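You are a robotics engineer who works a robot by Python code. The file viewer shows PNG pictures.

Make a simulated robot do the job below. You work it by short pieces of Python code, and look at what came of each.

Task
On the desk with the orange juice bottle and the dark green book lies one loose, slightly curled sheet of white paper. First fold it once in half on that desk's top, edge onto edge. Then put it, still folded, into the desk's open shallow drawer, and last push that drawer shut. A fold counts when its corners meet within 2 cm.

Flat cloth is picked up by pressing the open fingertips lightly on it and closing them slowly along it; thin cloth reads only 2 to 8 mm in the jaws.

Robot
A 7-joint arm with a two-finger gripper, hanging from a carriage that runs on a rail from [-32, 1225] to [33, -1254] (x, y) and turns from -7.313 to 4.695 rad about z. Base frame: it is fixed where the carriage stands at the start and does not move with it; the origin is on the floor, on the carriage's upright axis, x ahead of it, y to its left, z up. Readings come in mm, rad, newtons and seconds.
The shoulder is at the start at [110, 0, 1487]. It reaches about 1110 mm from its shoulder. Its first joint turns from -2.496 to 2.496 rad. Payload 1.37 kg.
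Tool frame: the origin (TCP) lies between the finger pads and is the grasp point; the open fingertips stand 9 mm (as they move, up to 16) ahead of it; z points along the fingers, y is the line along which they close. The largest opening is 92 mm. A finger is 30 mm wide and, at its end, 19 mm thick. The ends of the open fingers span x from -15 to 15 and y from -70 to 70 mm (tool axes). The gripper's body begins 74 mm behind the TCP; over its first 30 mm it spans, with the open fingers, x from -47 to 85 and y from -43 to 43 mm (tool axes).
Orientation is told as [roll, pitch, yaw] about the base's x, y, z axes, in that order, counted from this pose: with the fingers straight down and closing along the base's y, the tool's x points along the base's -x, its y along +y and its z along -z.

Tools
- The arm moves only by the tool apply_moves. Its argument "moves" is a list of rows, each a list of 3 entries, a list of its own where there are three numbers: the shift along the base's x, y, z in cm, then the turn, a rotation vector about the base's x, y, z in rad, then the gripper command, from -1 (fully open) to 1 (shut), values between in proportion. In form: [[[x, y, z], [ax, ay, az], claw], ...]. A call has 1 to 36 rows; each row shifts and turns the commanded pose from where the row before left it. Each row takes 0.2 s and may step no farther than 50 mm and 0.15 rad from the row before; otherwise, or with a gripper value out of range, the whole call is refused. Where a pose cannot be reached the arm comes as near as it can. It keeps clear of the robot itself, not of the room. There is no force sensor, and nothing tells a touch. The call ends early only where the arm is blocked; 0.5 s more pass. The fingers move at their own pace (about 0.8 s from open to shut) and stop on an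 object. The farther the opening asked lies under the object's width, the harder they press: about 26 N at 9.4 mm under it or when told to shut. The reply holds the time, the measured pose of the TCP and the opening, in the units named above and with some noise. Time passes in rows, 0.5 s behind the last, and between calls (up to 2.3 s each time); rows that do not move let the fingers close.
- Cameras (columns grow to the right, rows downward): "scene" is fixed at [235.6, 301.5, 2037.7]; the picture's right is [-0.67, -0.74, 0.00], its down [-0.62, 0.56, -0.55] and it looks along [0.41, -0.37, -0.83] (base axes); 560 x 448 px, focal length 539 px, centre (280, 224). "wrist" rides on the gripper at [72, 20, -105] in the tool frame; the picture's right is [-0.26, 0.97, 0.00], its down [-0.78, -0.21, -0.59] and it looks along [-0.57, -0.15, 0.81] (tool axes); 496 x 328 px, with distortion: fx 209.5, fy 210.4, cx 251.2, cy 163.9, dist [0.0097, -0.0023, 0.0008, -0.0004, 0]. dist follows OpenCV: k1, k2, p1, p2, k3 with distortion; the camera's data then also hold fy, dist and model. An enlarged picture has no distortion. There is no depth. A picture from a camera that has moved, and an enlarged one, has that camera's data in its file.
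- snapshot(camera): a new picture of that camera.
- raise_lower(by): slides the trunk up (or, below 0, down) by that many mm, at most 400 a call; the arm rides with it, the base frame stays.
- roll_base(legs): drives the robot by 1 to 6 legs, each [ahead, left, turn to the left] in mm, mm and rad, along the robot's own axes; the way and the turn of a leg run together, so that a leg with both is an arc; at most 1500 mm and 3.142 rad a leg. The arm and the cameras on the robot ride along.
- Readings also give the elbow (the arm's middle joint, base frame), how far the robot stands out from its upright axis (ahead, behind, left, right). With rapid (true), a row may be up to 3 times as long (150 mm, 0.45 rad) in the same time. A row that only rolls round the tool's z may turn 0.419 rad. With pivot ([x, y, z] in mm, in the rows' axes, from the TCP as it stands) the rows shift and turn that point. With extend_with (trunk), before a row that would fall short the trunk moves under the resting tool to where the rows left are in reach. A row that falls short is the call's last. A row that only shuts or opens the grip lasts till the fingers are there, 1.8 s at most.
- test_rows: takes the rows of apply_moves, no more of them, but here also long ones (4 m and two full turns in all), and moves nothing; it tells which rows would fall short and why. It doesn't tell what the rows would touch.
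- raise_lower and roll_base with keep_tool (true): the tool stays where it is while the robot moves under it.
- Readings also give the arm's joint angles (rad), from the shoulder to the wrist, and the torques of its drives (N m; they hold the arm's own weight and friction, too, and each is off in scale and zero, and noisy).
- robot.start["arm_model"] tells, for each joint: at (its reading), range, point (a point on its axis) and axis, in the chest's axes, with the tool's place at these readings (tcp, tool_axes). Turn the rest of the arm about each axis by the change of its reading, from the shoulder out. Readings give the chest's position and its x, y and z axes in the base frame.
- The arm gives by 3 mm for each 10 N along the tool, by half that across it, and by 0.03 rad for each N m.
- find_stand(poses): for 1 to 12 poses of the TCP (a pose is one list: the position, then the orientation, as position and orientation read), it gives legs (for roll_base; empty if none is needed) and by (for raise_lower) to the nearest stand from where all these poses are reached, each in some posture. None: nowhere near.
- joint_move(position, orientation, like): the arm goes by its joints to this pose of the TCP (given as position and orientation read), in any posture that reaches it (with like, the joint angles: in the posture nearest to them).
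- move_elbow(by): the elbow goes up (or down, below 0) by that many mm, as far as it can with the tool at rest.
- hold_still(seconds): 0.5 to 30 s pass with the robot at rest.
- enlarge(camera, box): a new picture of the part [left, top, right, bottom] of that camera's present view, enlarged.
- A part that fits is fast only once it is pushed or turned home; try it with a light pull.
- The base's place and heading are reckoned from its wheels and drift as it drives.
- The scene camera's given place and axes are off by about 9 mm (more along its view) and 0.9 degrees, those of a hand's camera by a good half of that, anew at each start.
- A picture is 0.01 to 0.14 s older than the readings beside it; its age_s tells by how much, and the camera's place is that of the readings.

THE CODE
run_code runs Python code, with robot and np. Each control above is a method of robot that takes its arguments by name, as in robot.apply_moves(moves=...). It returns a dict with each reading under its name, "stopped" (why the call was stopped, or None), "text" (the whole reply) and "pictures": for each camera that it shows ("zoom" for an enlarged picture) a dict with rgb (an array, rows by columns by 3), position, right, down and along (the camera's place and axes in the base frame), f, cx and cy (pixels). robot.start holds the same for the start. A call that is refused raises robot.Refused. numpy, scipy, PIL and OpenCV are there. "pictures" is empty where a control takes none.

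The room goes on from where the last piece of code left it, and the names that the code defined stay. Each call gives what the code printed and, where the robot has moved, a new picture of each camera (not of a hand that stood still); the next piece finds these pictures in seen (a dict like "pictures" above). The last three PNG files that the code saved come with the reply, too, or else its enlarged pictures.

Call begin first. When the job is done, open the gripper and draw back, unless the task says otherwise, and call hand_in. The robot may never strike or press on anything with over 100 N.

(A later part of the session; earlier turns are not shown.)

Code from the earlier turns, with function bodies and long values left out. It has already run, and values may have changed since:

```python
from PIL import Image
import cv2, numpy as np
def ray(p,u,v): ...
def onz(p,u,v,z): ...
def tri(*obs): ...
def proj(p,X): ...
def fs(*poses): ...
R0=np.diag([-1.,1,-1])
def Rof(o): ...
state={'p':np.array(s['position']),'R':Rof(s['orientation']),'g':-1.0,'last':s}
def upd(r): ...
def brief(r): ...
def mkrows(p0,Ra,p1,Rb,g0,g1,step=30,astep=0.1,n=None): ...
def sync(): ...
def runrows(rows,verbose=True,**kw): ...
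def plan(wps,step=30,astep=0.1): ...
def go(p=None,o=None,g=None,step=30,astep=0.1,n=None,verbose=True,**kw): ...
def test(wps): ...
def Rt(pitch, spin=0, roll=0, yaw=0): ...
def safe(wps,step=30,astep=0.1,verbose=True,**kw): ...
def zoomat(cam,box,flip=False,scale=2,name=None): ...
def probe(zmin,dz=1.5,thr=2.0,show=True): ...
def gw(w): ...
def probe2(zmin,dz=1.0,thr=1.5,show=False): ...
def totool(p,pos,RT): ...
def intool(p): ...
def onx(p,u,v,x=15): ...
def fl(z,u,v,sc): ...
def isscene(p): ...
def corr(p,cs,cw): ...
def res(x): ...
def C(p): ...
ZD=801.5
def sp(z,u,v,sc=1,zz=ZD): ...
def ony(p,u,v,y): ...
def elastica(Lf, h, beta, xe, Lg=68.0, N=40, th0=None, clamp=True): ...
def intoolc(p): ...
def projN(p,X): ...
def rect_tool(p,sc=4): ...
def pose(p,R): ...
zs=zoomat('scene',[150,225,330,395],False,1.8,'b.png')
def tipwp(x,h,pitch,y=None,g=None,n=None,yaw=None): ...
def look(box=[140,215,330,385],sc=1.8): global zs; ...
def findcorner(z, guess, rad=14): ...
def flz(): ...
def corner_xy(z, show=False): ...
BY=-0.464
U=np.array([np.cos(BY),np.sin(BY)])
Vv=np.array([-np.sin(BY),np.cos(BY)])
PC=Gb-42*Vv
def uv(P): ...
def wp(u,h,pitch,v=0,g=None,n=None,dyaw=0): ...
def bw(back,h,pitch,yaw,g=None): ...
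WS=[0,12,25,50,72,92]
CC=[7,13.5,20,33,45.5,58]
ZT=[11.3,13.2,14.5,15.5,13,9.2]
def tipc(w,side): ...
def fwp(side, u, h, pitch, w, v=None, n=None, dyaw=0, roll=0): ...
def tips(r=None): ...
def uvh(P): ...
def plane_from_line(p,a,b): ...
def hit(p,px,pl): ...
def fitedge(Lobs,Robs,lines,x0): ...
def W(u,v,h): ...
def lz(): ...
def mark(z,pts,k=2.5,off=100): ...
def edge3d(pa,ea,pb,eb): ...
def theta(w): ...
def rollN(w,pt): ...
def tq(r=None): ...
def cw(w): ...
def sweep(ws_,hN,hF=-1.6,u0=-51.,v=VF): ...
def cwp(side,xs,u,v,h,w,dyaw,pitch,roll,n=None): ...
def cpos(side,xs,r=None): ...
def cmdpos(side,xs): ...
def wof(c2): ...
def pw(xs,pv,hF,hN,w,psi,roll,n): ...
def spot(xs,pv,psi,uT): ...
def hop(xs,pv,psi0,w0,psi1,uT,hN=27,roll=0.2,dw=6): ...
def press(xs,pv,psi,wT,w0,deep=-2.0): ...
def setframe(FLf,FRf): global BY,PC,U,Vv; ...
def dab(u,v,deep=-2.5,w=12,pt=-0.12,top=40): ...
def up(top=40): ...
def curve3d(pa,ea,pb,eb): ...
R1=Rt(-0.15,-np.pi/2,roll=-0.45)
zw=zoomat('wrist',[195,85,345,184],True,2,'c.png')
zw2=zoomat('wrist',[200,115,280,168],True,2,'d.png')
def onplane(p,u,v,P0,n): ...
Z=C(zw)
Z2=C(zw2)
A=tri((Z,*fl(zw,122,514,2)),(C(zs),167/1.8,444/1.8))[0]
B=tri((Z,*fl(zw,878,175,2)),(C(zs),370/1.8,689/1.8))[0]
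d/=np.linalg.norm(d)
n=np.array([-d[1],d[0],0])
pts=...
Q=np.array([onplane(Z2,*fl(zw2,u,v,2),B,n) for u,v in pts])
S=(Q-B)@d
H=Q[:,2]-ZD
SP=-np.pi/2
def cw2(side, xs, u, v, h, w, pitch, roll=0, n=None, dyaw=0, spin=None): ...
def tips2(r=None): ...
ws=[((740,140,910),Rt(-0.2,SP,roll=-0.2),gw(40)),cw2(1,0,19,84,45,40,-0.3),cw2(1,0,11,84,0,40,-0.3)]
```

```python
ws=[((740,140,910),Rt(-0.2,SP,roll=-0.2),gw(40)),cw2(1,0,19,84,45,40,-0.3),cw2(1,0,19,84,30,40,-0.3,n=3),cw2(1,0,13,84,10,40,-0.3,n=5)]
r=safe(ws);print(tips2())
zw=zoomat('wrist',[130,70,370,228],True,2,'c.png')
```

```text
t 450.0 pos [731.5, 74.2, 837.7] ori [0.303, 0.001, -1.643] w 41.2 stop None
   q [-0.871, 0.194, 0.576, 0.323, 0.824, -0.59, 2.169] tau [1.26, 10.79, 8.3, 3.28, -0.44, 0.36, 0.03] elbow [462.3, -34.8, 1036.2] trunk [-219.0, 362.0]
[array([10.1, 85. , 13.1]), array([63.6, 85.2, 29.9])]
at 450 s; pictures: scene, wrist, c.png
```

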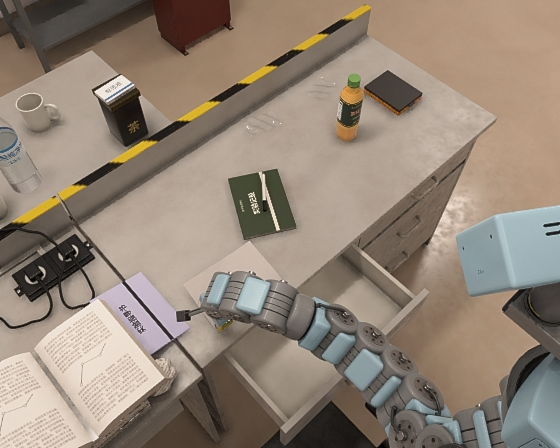

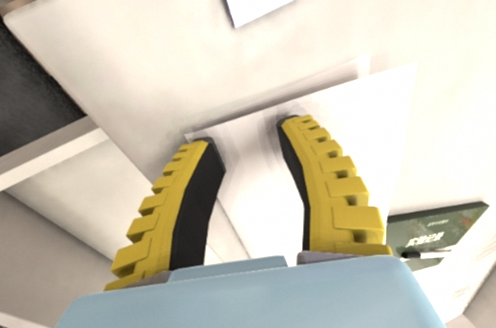

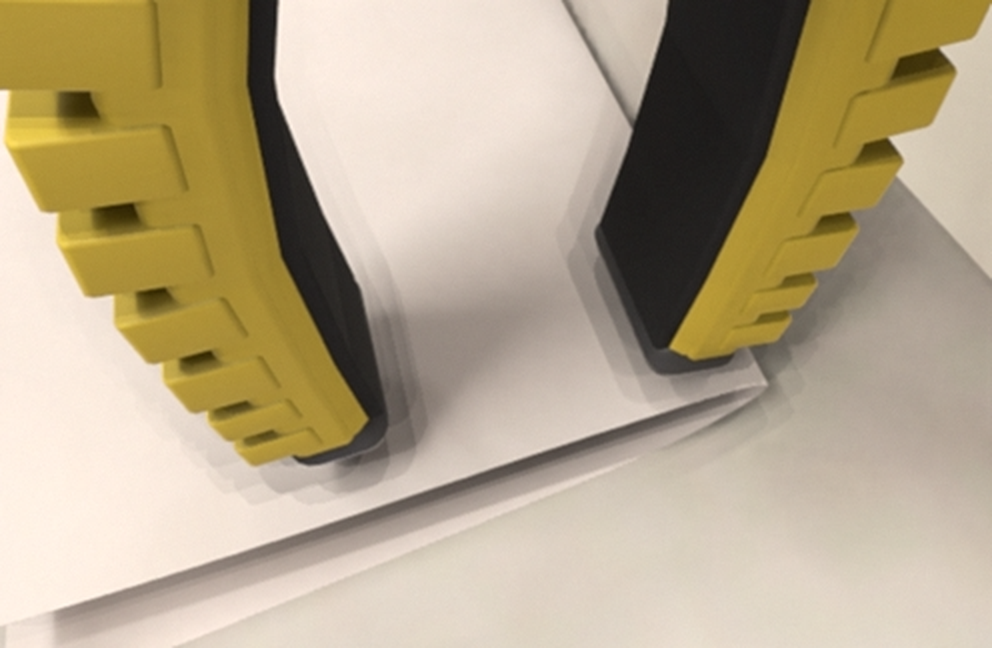

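```python
r=safe([cw2(1,0,14,84,2,40,-0.3,n=3)]);print(tips2())
lg=probe2(state['p'][2]-9,show=True);print(tips2())
zw=zoomat('wrist',[160,100,260,166],True,2,'c.png')
```

```text
t 451.5 pos [732.4, 74.4, 828.4] ori [0.302, 0.001, -1.643] w 41.2 stop None
   q [-0.88, 0.194, 0.581, 0.319, 0.827, -0.59, 2.164] tau [1.03, 11.4, 8.38, 3.39, -0.4, 0.36, 0.03] elbow [464.9, -35.1, 1029.0] trunk [-202.0, 379.0]
[array([11. , 85.2,  3.9]), array([64.5, 85.4, 20.5])]
[825.4 826.3  10.9   3.2   8.3] 41.2
[824.4 826.7  10.8   3.5   7.5] 41.2
[823.4 824.6  10.2   3.3   7.7] 41.2
[822.4 824.6  10.7   3.1   7.8] 41.2
[821.4 824.3   8.9   2.1   7. ] 41.2
[array([12.7, 85.6, -0.2]), array([66.2, 85.7, 16.4])]
at 454 s; pictures: scene, wrist, c.png
```

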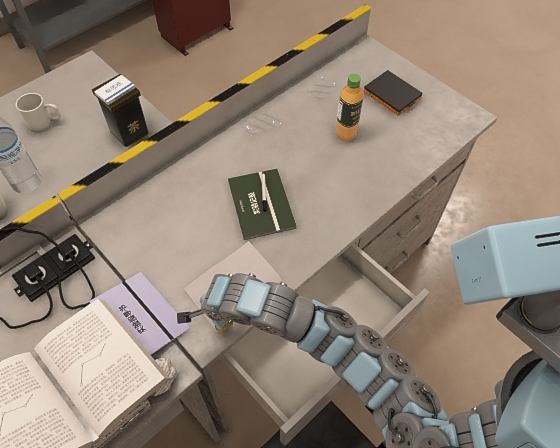

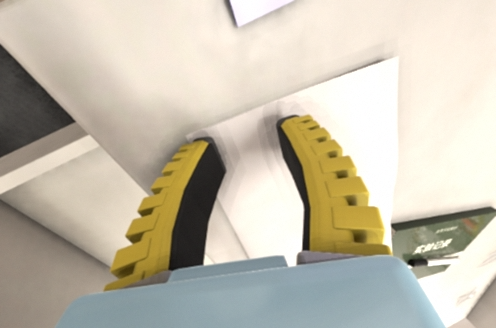

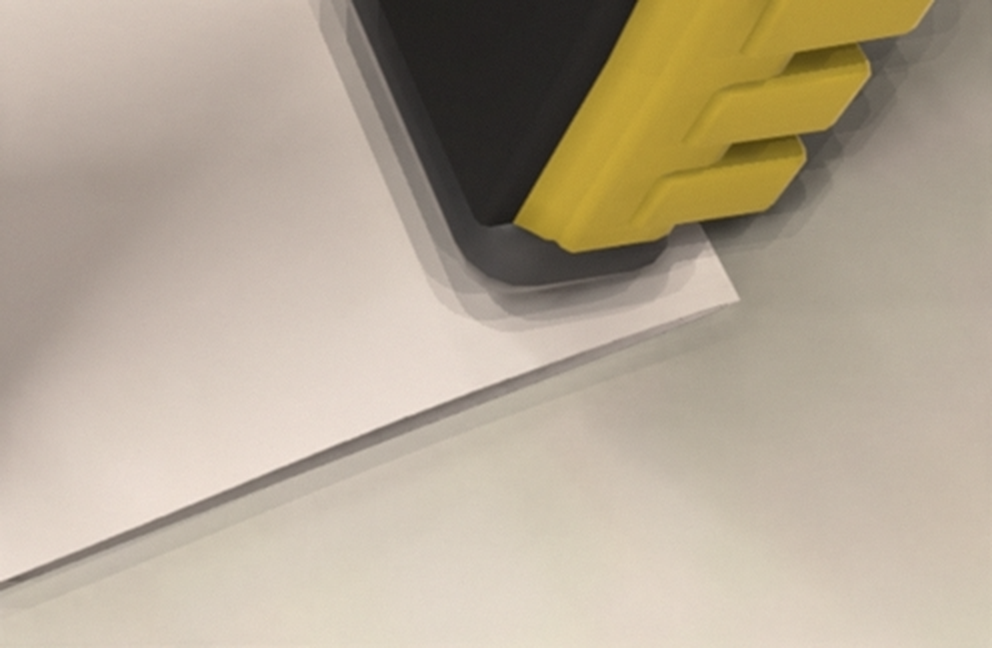

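```python
for k in range(3):
    r=runrows([[[0,0,-0.2],[0,0,0],state['g']]],False);print(r['position'],r['joint torques'],r['width'],tips2())
r=upd(robot.hold_still(seconds=20));brief(r)
zw=zoomat('wrist',[160,100,260,166],True,2,'c.png')
```

```text
[734.7, 74.0, 824.7] [1.16, 4.3, 4.99, -2.32, -0.66, -0.33, -0.01] 41.5 [array([13.2, 85. ,  0.1]), array([66.9, 85.2, 16.9])]
[734.0, 74.8, 824.6] [0.82, 2.72, 3.91, -3.37, -0.5, -0.2, 0.02] 41.5 [array([12.4, 85.7,  0.1]), array([66.2, 86. , 16.7])]
[734.6, 74.7, 821.2] [1.15, -0.44, 1.79, -6.4, -0.36, -0.45, -0.02] 41.5 [array([12.9, 85.6, -3.2]), array([66.8, 86. , 13.1])]
t 475.6 pos [734.7, 74.7, 821.2] ori [0.294, -0.001, -1.639] w 41.5 stop None
   q [-0.876, 0.199, 0.578, 0.318, 0.822, -0.595, 2.154] tau [0.81, -0.29, 2.5, -6.35, -0.38, -0.56, 0.02] elbow [464.1, -32.5, 1023.0] trunk [-182.0, 399.0]
at 476 s; pictures: scene, wrist, c.png
```

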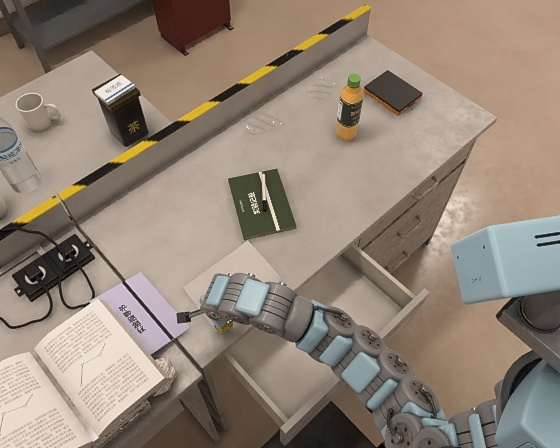

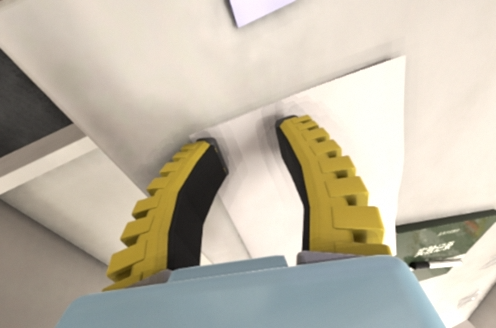

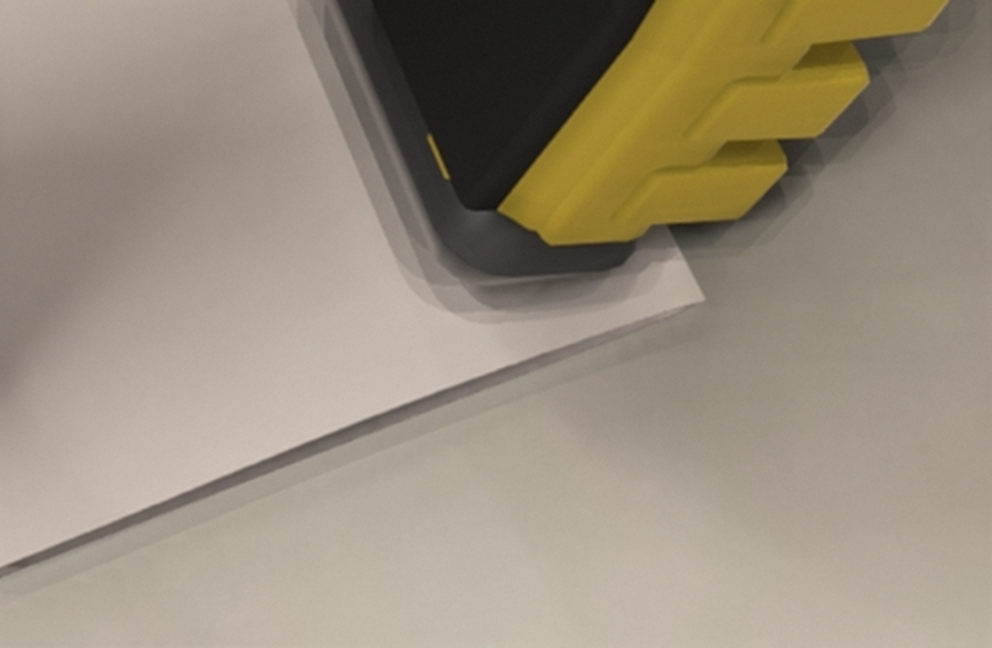

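```python
ws=[cw2(1,0,14,84,2,40,-0.3,n=3),cw2(1,0,19,84,30,40,-0.3,n=5),cw2(1,0,19,84,60,40,-0.3,n=2),((770,170,900),R1,-1),((770,170,885),R1,-1)]
r=safe(ws)
zw=zoomat('wrist',[170,75,350,194],True,2,'c.png')
look([170,225,300,345])
```

```text
t 479.6 pos [767.1, 171.8, 885.4] ori [0.153, -0.452, -1.575] w 91.5 stop None
   q [-0.805, 0.504, 0.169, 0.019, -0.452, -0.55, 1.984] tau [0.59, 17.3, 0.48, 5.83, -1.26, 0.12, 0.02] elbow [521.7, 202.6, 1157.0] trunk [-182.0, 399.0]
at 480 s; pictures: scene, wrist, c.png, b.png
```

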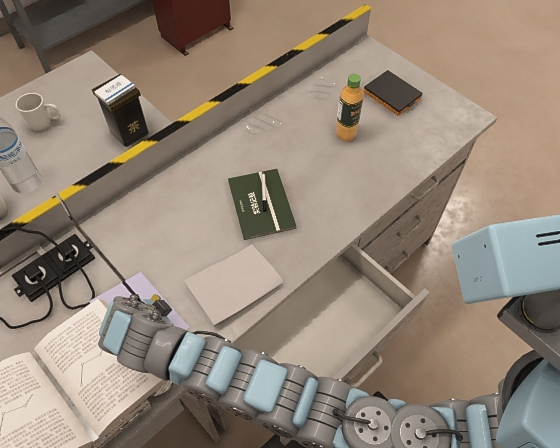

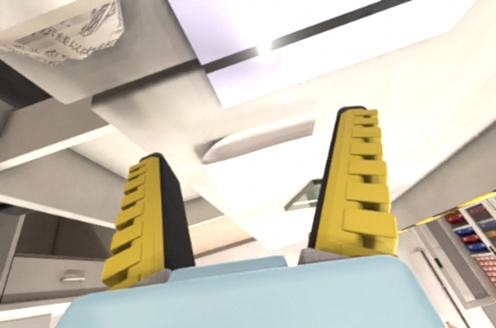

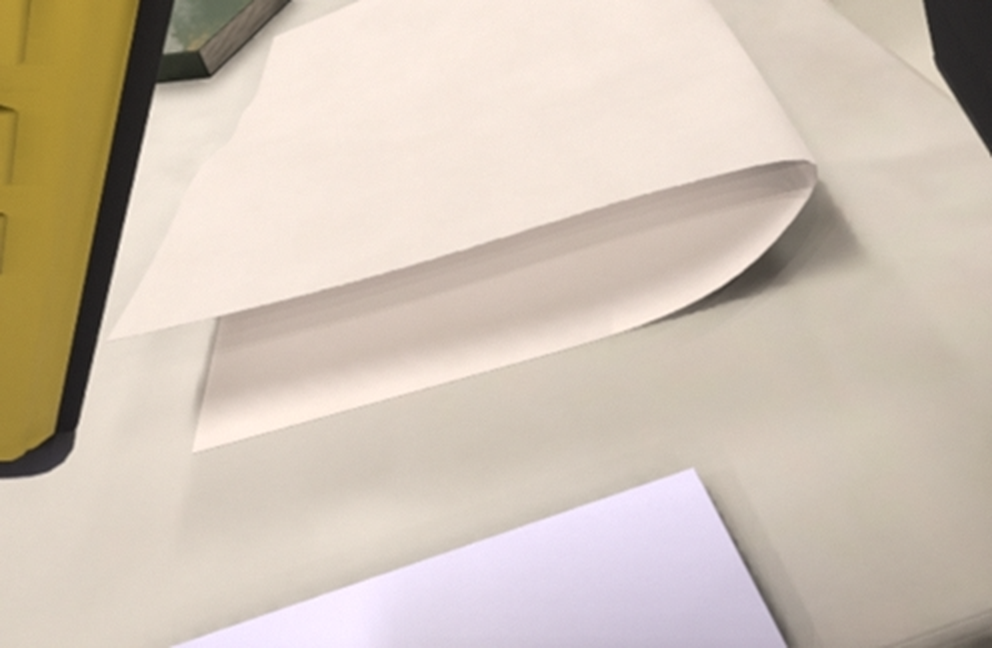

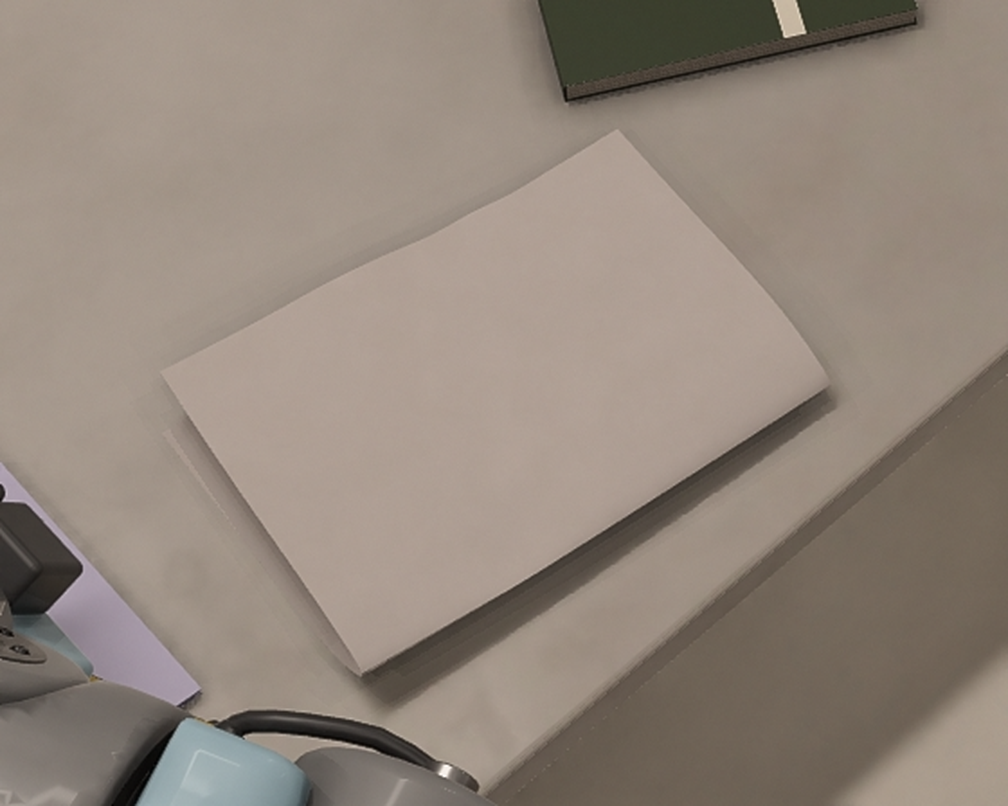

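```python
def T(wuv,suv,z=None):
    z=z or zw
    return tri((C(z),*fl(z,*wuv,2)),(C(zs),suv[0]/1.8,suv[1]/1.8))
a=T((192,452),(164,432));b=T((108,339),(161,372));c=T((816,168),(360,675));d=T((273,36),(618,129))
print(a,b,c,d,np.linalg.norm(a[0]-b[0]),sep='\n')
```

```text
(array([852.1,  86.1, 800.7]), [0.4, 0.4])
(array([859.8,  77.1, 827.6]), [0.4, 0.4])
(array([714.4,  94.4, 827.4]), [0.6, 0.6])
(array([ 839.2, -127.3,  806.7]), [1.1, 1.1])
29.384802135453512
at 480 s; pictures: none, as the robot has not moved
```

```python
print(sp(zs,829,385,1.8,ZD+12))
setframe((704,94),(688,-114));print(PC,BY)
def press(v,u=13,hold=15,extra=6,pic=None,lift=4):
    r=safe([cw2(1,0,u+lift,v,45,40,-0.3),cw2(1,0,u+lift,v,28,40,-0.3,n=3),cw2(1,0,u,v,8,40,-0.3,n=5),cw2(1,0,u,v,2,40,-0.3,n=2)],verbose=False)
    if r is None: return
    t0=np.array(r['joint torques'])
    lg=probe2(state['p'][2]-8)
    zc=state['p'][2]
    r=runrows([[[0,0,-extra/30],[0,0,0],state['g']]]*3,False)
    r=upd(robot.hold_still(seconds=hold))
    print('v',v,'contact z',round(zc,1),'tips',tips2()[0],'dtau',np.round(np.array(r['joint torques'])-t0,1),'trunk',r['trunk travel left (down, up)'])
    if pic: zoomat('wrist',[130,70,370,228],True,2,pic)
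    safe([cw2(1,0,u,v,2,40,-0.3,n=3),cw2(1,0,u+lift,v,28,40,-0.3,n=5),cw2(1,0,u+lift,v,45,40,-0.3,n=2)],verbose=False)
safe([((750,140,910),Rt(-0.2,SP,roll=-0.2),gw(40))],verbose=False)
press(56,pic='c.png')
press(28,pic='d.png')
```

```text
[ 694.8 -112.6  813.5]
[696. -10.] -0.07677189126977804
v 56 contact z 822.4 tips [12.8 57.  -1. ] dtau [  0.2 -10.4  -4.6  -9.5   0.1  -0.7   0.1] trunk [-183.0, 398.0]
v 28 contact z 822.4 tips [ 8.5 29.3 -1.3] dtau [  0.3 -11.9  -4.9  -8.8  -0.3  -1.2  -0.1] trunk [-183.0, 398.0]
at 529 s; pictures: scene, wrist, c.png, d.png
```

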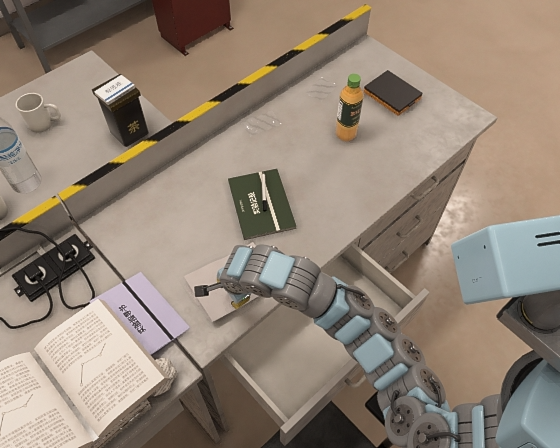

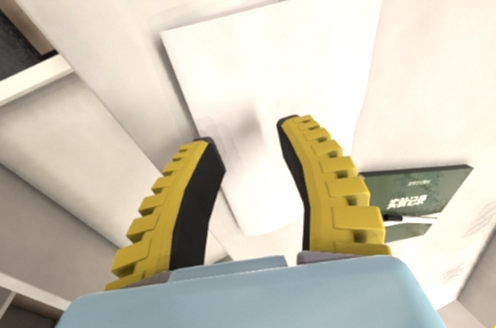

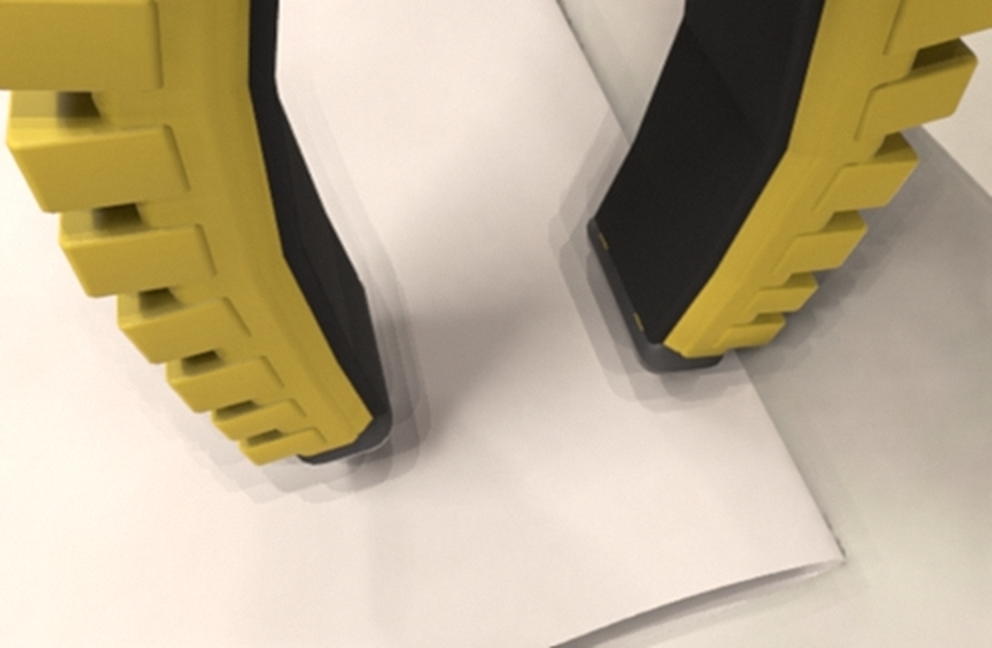

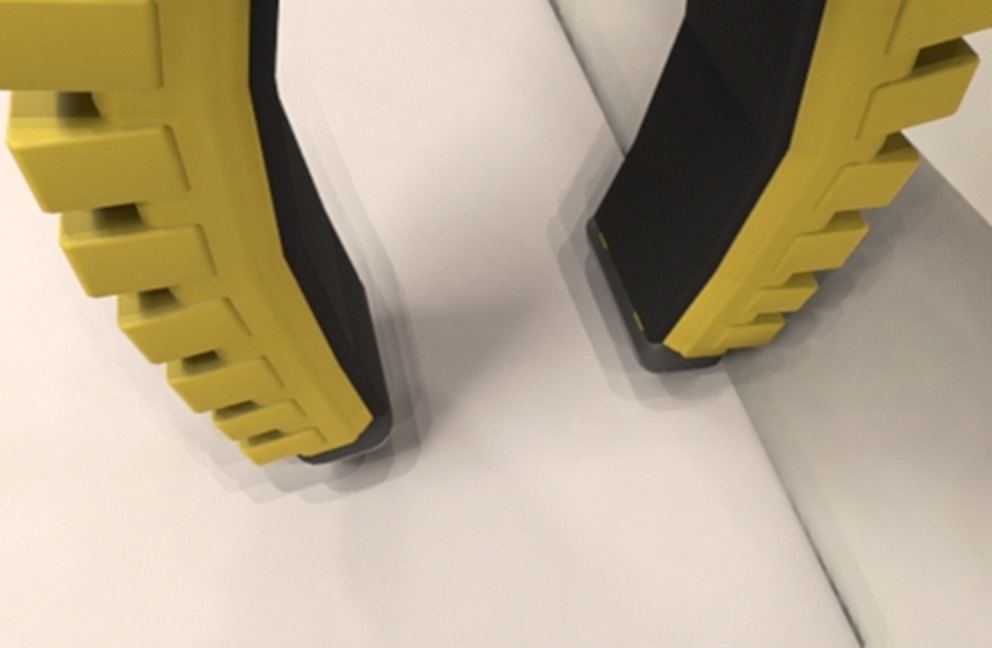

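```python
def viewL():
    global zw
    r=safe([(state['p']+[0,0,15],None,None),((770,170,900),R1,-1),((770,170,885),R1,-1)],verbose=False)
    zw=zoomat('wrist',[170,75,350,194],True,2,'c.png')
    look([170,225,300,345])
viewL()
```

```text
at 532 s; pictures: scene, wrist, c.png, b.png
```

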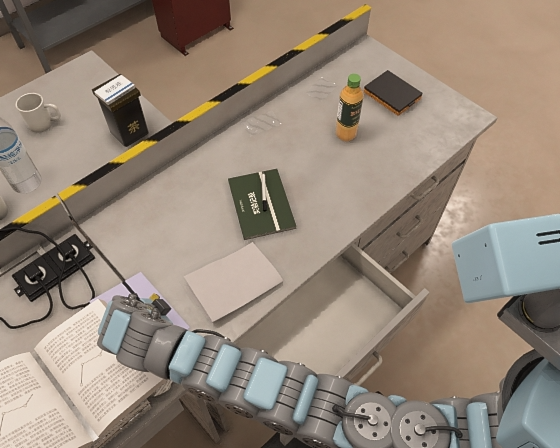

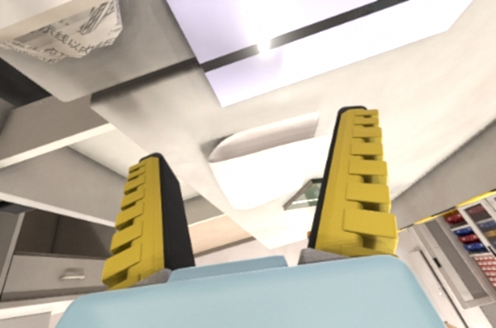

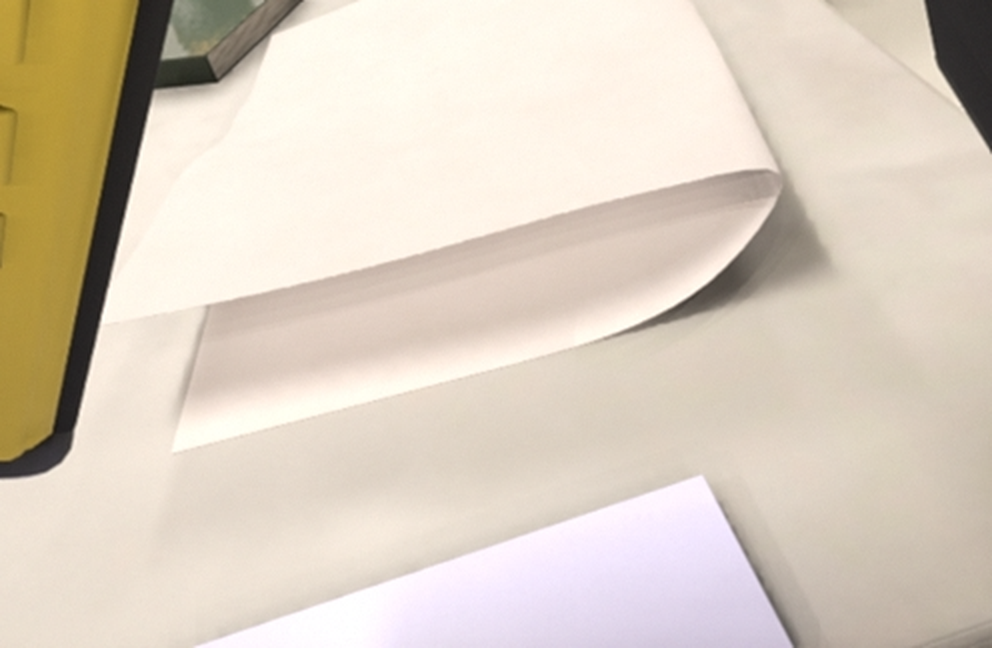

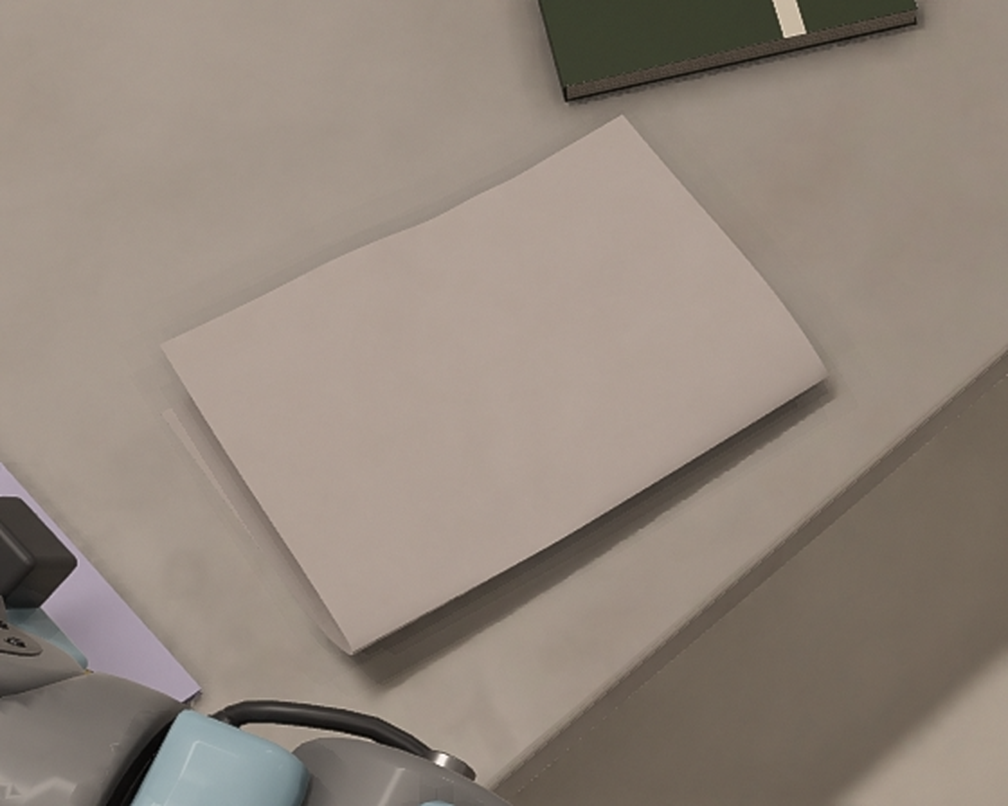

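```python
a=T((173,453),(163,412));c=T((781,182),(352,654));d=T((272,34),(623,115))
print(a,c,d,sep='\n')
b=ony(C(zs),161/1.8,345/1.8,a[0][1]-9.5);print(b,proj(C(zw),b), 496-proj(C(zw),b)[0],)
print(sp(zs,826,377,1.8,ZD+12))
im=zs['rgb'].astype(float).mean(2)
from scipy.ndimage import gaussian_filter
g=gaussian_filter(im,2.0);m=g[200:300,200:350].mean()
Image.fromarray(np.clip((g-m)*12+128,0,255).astype(np.uint8)).resize((1008,806),Image.LANCZOS).save('a.png')
im=zw['rgb'].astype(float).mean(2);g=gaussian_filter(im,1.5);m=g[30:70,200:300].mean()
Image.fromarray(np.clip((g-m)*25+128,0,255).astype(np.uint8)).resize((992,648),Image.LANCZOS).save('d.png')
```

```text
(array([859.1,  81.4, 800.1]), [0.0, 0.0])
(array([722.1,  92. , 827.6]), [0.1, 0.1])
(array([ 841.5, -132.2,  808.9]), [0.8, 0.8])
[864.7  71.9 835. ] [453.8 170.1] 42.23462894078159
[ 698.1 -114.   813.5]
at 532 s; pictures: a.png, d.png
```

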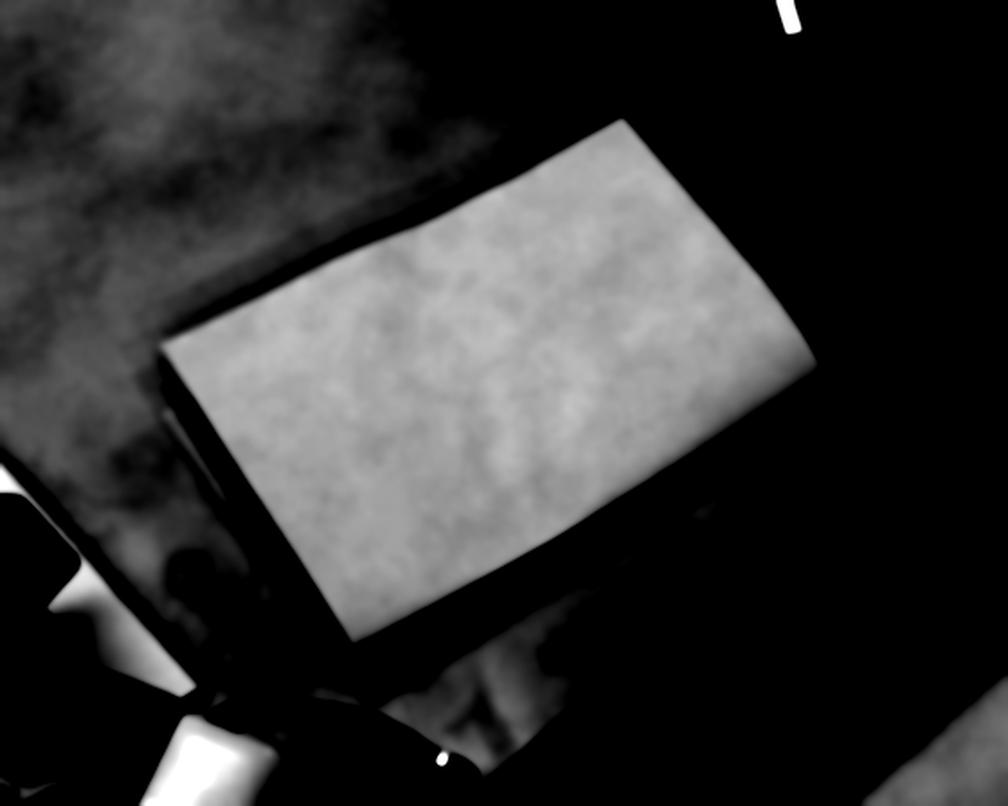

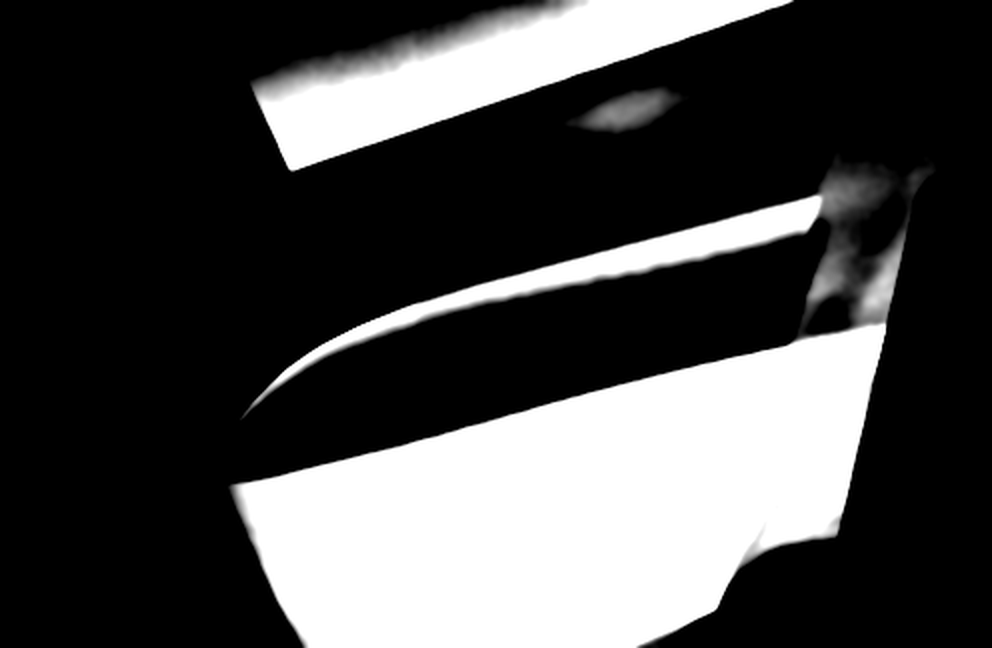

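```python
setframe((711,92.5),(694,-116));print(PC,BY)
ws=[((780,150,910),Rt(-0.1,SP,roll=-0.2),-1),cw2(1,0,12,84,45,92,0.0),cw2(1,0,12,84,26,92,0.0,n=4),cw2(1,0,6,84,12,92,0.04,n=6)]
print(test(ws))
r=safe(ws[:3])
if r: print(tips2())
zw=zoomat('wrist',[100,50,420,262],True,2,'c.png')
```

```text
[702.5 -11.8] -0.08135481060497657
every row is in reach
t 534.2 pos [779.0, 67.3, 837.9] ori [0.003, -0.001, -1.653] w 92.2 stop None
   q [-0.726, 0.557, 0.36, -0.077, -0.07, -0.445, 1.679] tau [1.14, 15.3, -0.78, 4.79, 0.03, 0.07, 0.06] elbow [571.4, 63.6, 1185.6] trunk [-194.0, 387.0]
[array([12.2, 85.1, 26.9]), array([127.5,  85. ,  27.3])]
at 534 s; pictures: scene, wrist, c.png
```

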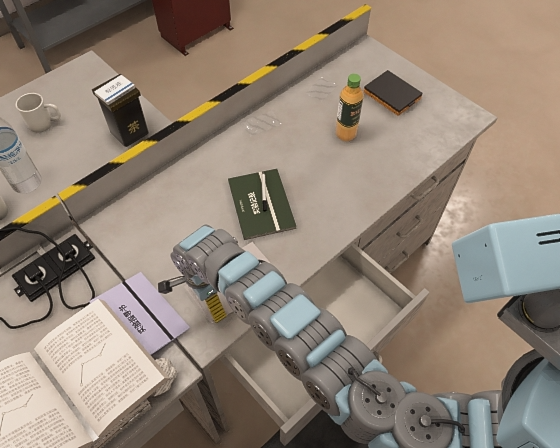

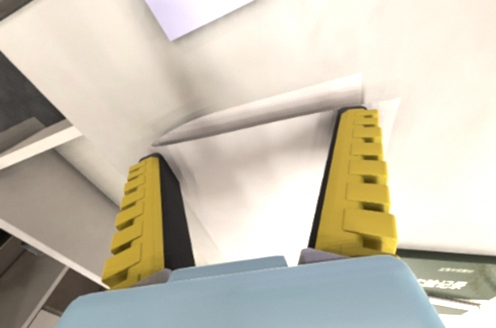

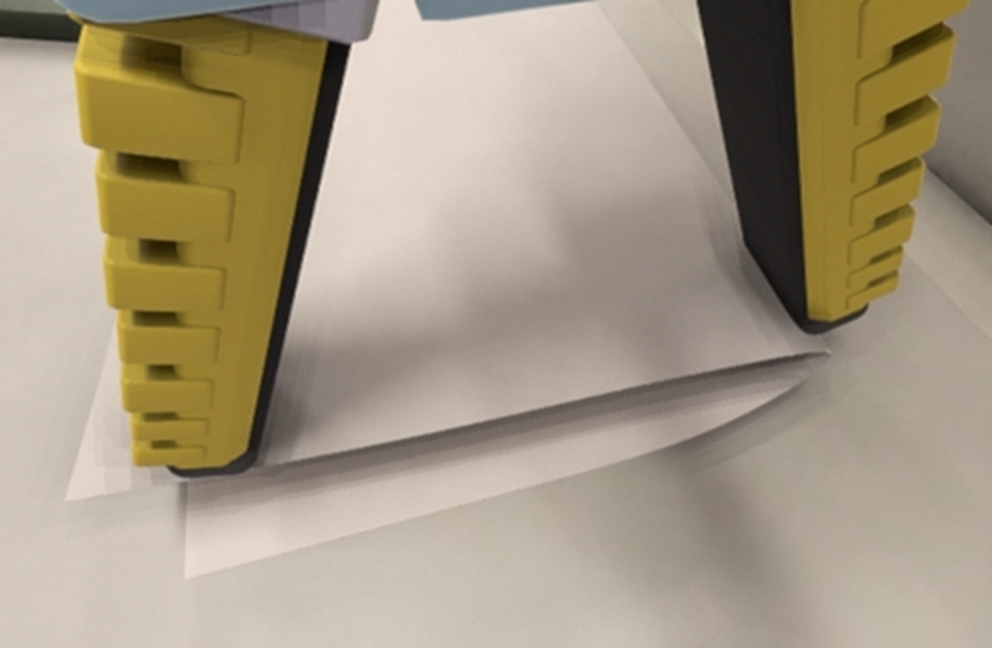

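```python
r=safe([cw2(1,0,6,84,12,92,0.05,n=8)]);print(tips2())
zw=zoomat('wrist',[100,50,420,262],True,2,'c.png')
```

```text
t 536.2 pos [773.4, 68.7, 822.7] ori [-0.051, -0.004, -1.655] w 92.2 stop None
   q [-0.656, 0.529, 0.307, -0.051, -0.007, -0.478, 1.698] tau [0.45, 15.92, -0.1, 5.48, 0.08, -0.11, 0.0] elbow [575.2, 59.5, 1164.3] trunk [-186.0, 395.0]
[array([ 6.4, 86.1, 14.8]), array([121.5,  85.8,   9. ])]
at 536 s; pictures: scene, wrist, c.png
```

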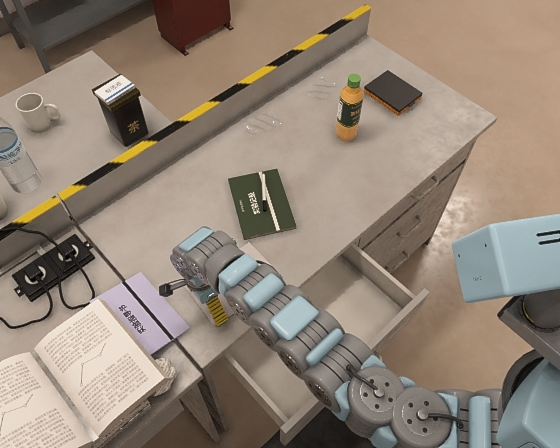

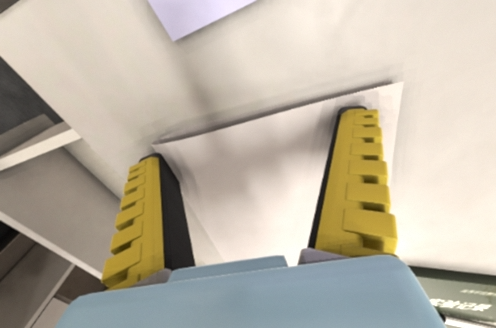

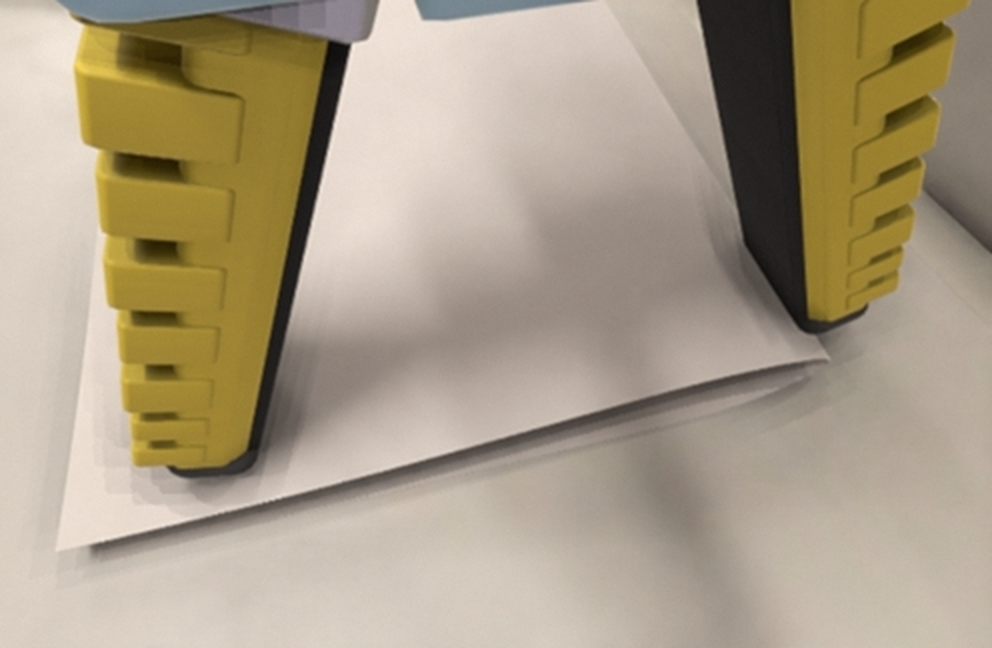

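```python
r=safe([cw2(1,0,4,84,4,92,0.03,n=6)]);print(tips2())
zw=zoomat('wrist',[100,50,420,262],True,2,'c.png')
uF=4+115.3
r=safe([cw2(-1,0,uF,84,0.5,92,0.25,n=12)])
if r: print(tips2())
zw=zoomat('wrist',[100,50,420,262],True,2,'d.png')
```

```text
t 537.9 pos [770.6, 68.3, 814.1] ori [-0.029, -0.001, -1.654] w 92.2 stop None
   q [-0.698, 0.541, 0.339, -0.073, -0.031, -0.449, 1.684] tau [0.81, 14.92, -0.76, 3.84, 0.17, 0.14, 0.08] elbow [572.0, 61.8, 1167.2] trunk [-186.0, 395.0]
[array([ 3.7, 85.4,  5. ]), array([118.9,  85.2,   1.6])]
t 541.1 pos [769.3, 68.2, 821.7] ori [-0.175, -0.002, -1.649] w 92.2 stop None
   q [-0.175, 0.487, -0.012, 0.019, 0.045, -0.569, 1.85] tau [1.2, 17.94, 0.52, 4.19, 0.06, -0.01, 0.09] elbow [597.5, 17.4, 1139.9] trunk [-186.0, 395.0]
[array([ 2.8, 84.9, 21. ]), array([116.2,  85.3,   0.9])]
at 541 s; pictures: scene, wrist, c.png, d.png
```

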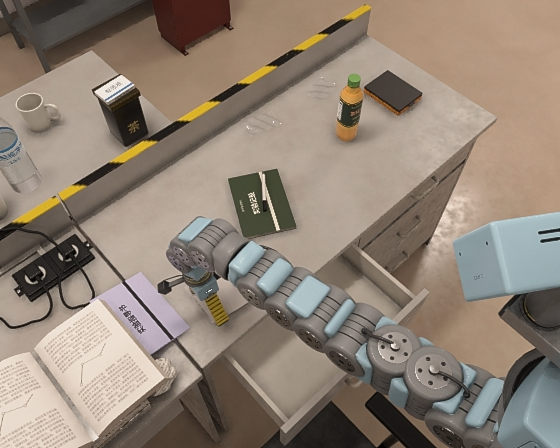

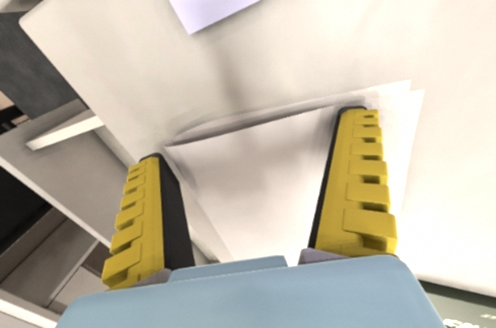

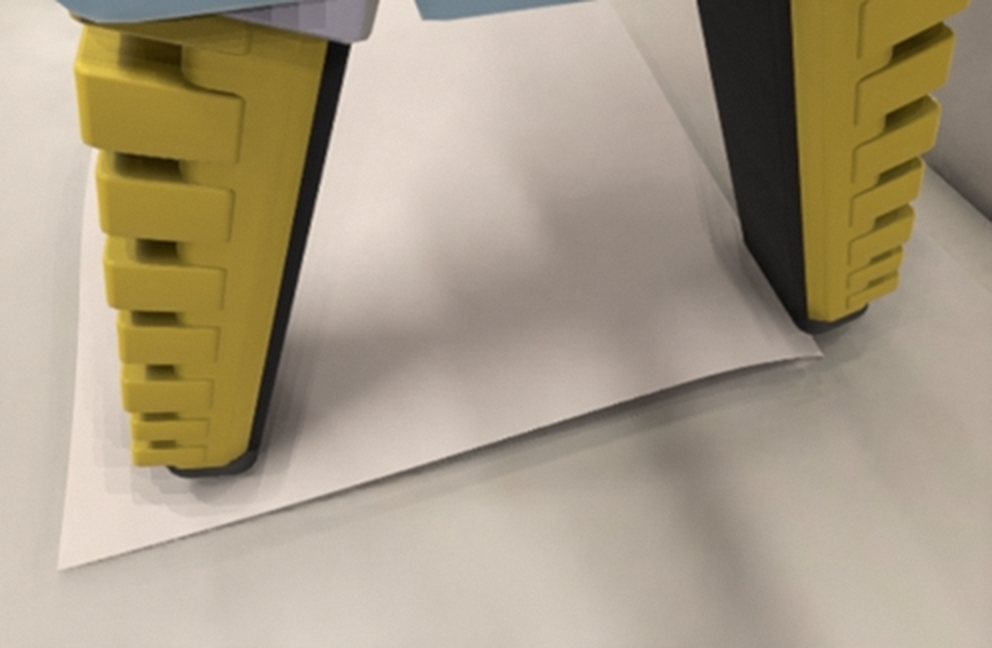

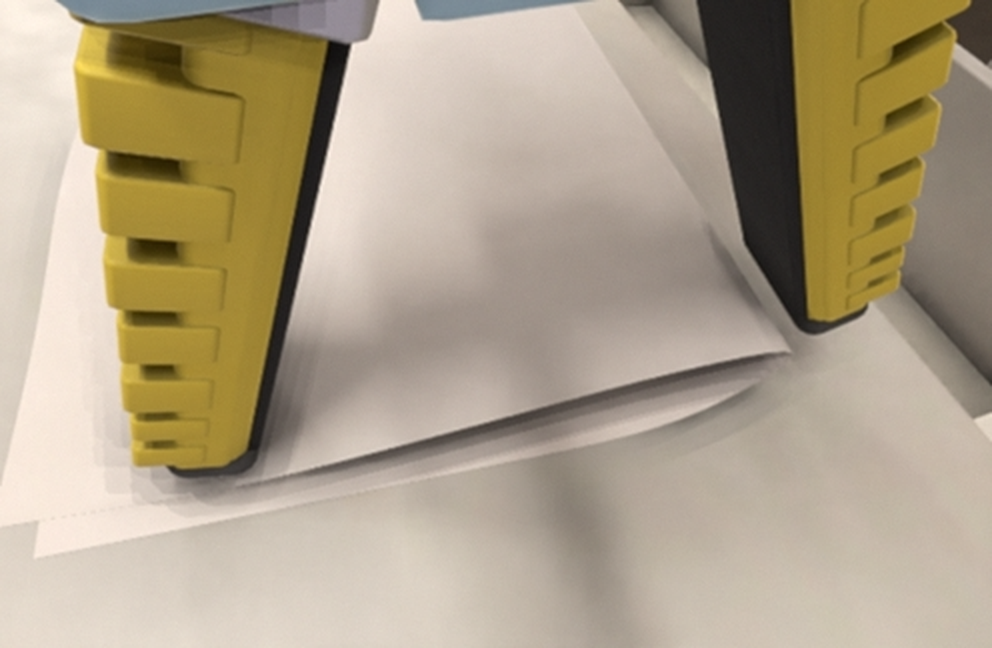

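```python
print(state['last']['text'])
sync()
r=safe([(state['p']+[0,0,40],None,None,10)])
viewL()
```

```text
time: 541.1
position: [769.3, 68.2, 821.7]
orientation: [-0.175, -0.002, -1.649]
width: 92.2
joint angles: [-0.175, 0.487, -0.012, 0.019, 0.045, -0.569, 1.85]
joint torques: [1.2, 17.94, 0.52, 4.19, 0.06, -0.01, 0.09]
elbow: [597.5, 17.4, 1139.9]
joints allow a turn about the tool's z of: [1.047, -4.887]
trunk travel left (down, up): [-186.0, 395.0]
robot x, y, heading: [3.2, -71.4, -0.0]
stands out: [863.0, 140.0, 237.0, 120.0]
chest position: [2.5, -74.8, 1273.5]
chest axes: [[1.0, 0.0012, 0.0], [-0.0012, 1.0, 0.0], [0.0, 0.0, 1.0]]
t 543.6 pos [766.6, 67.7, 863.9] ori [-0.177, 0.0, -1.649] w 92.2 stop None
   q [-0.271, 0.565, 0.056, -0.079, 0.028, -0.518, 1.808] tau [0.72, 16.92, 0.01, 6.12, 0.07, -0.19, -0.06] elbow [604.8, 29.2, 1202.7] trunk [-186.0, 395.0]
at 546 s; pictures: scene, wrist, c.png, b.png
```

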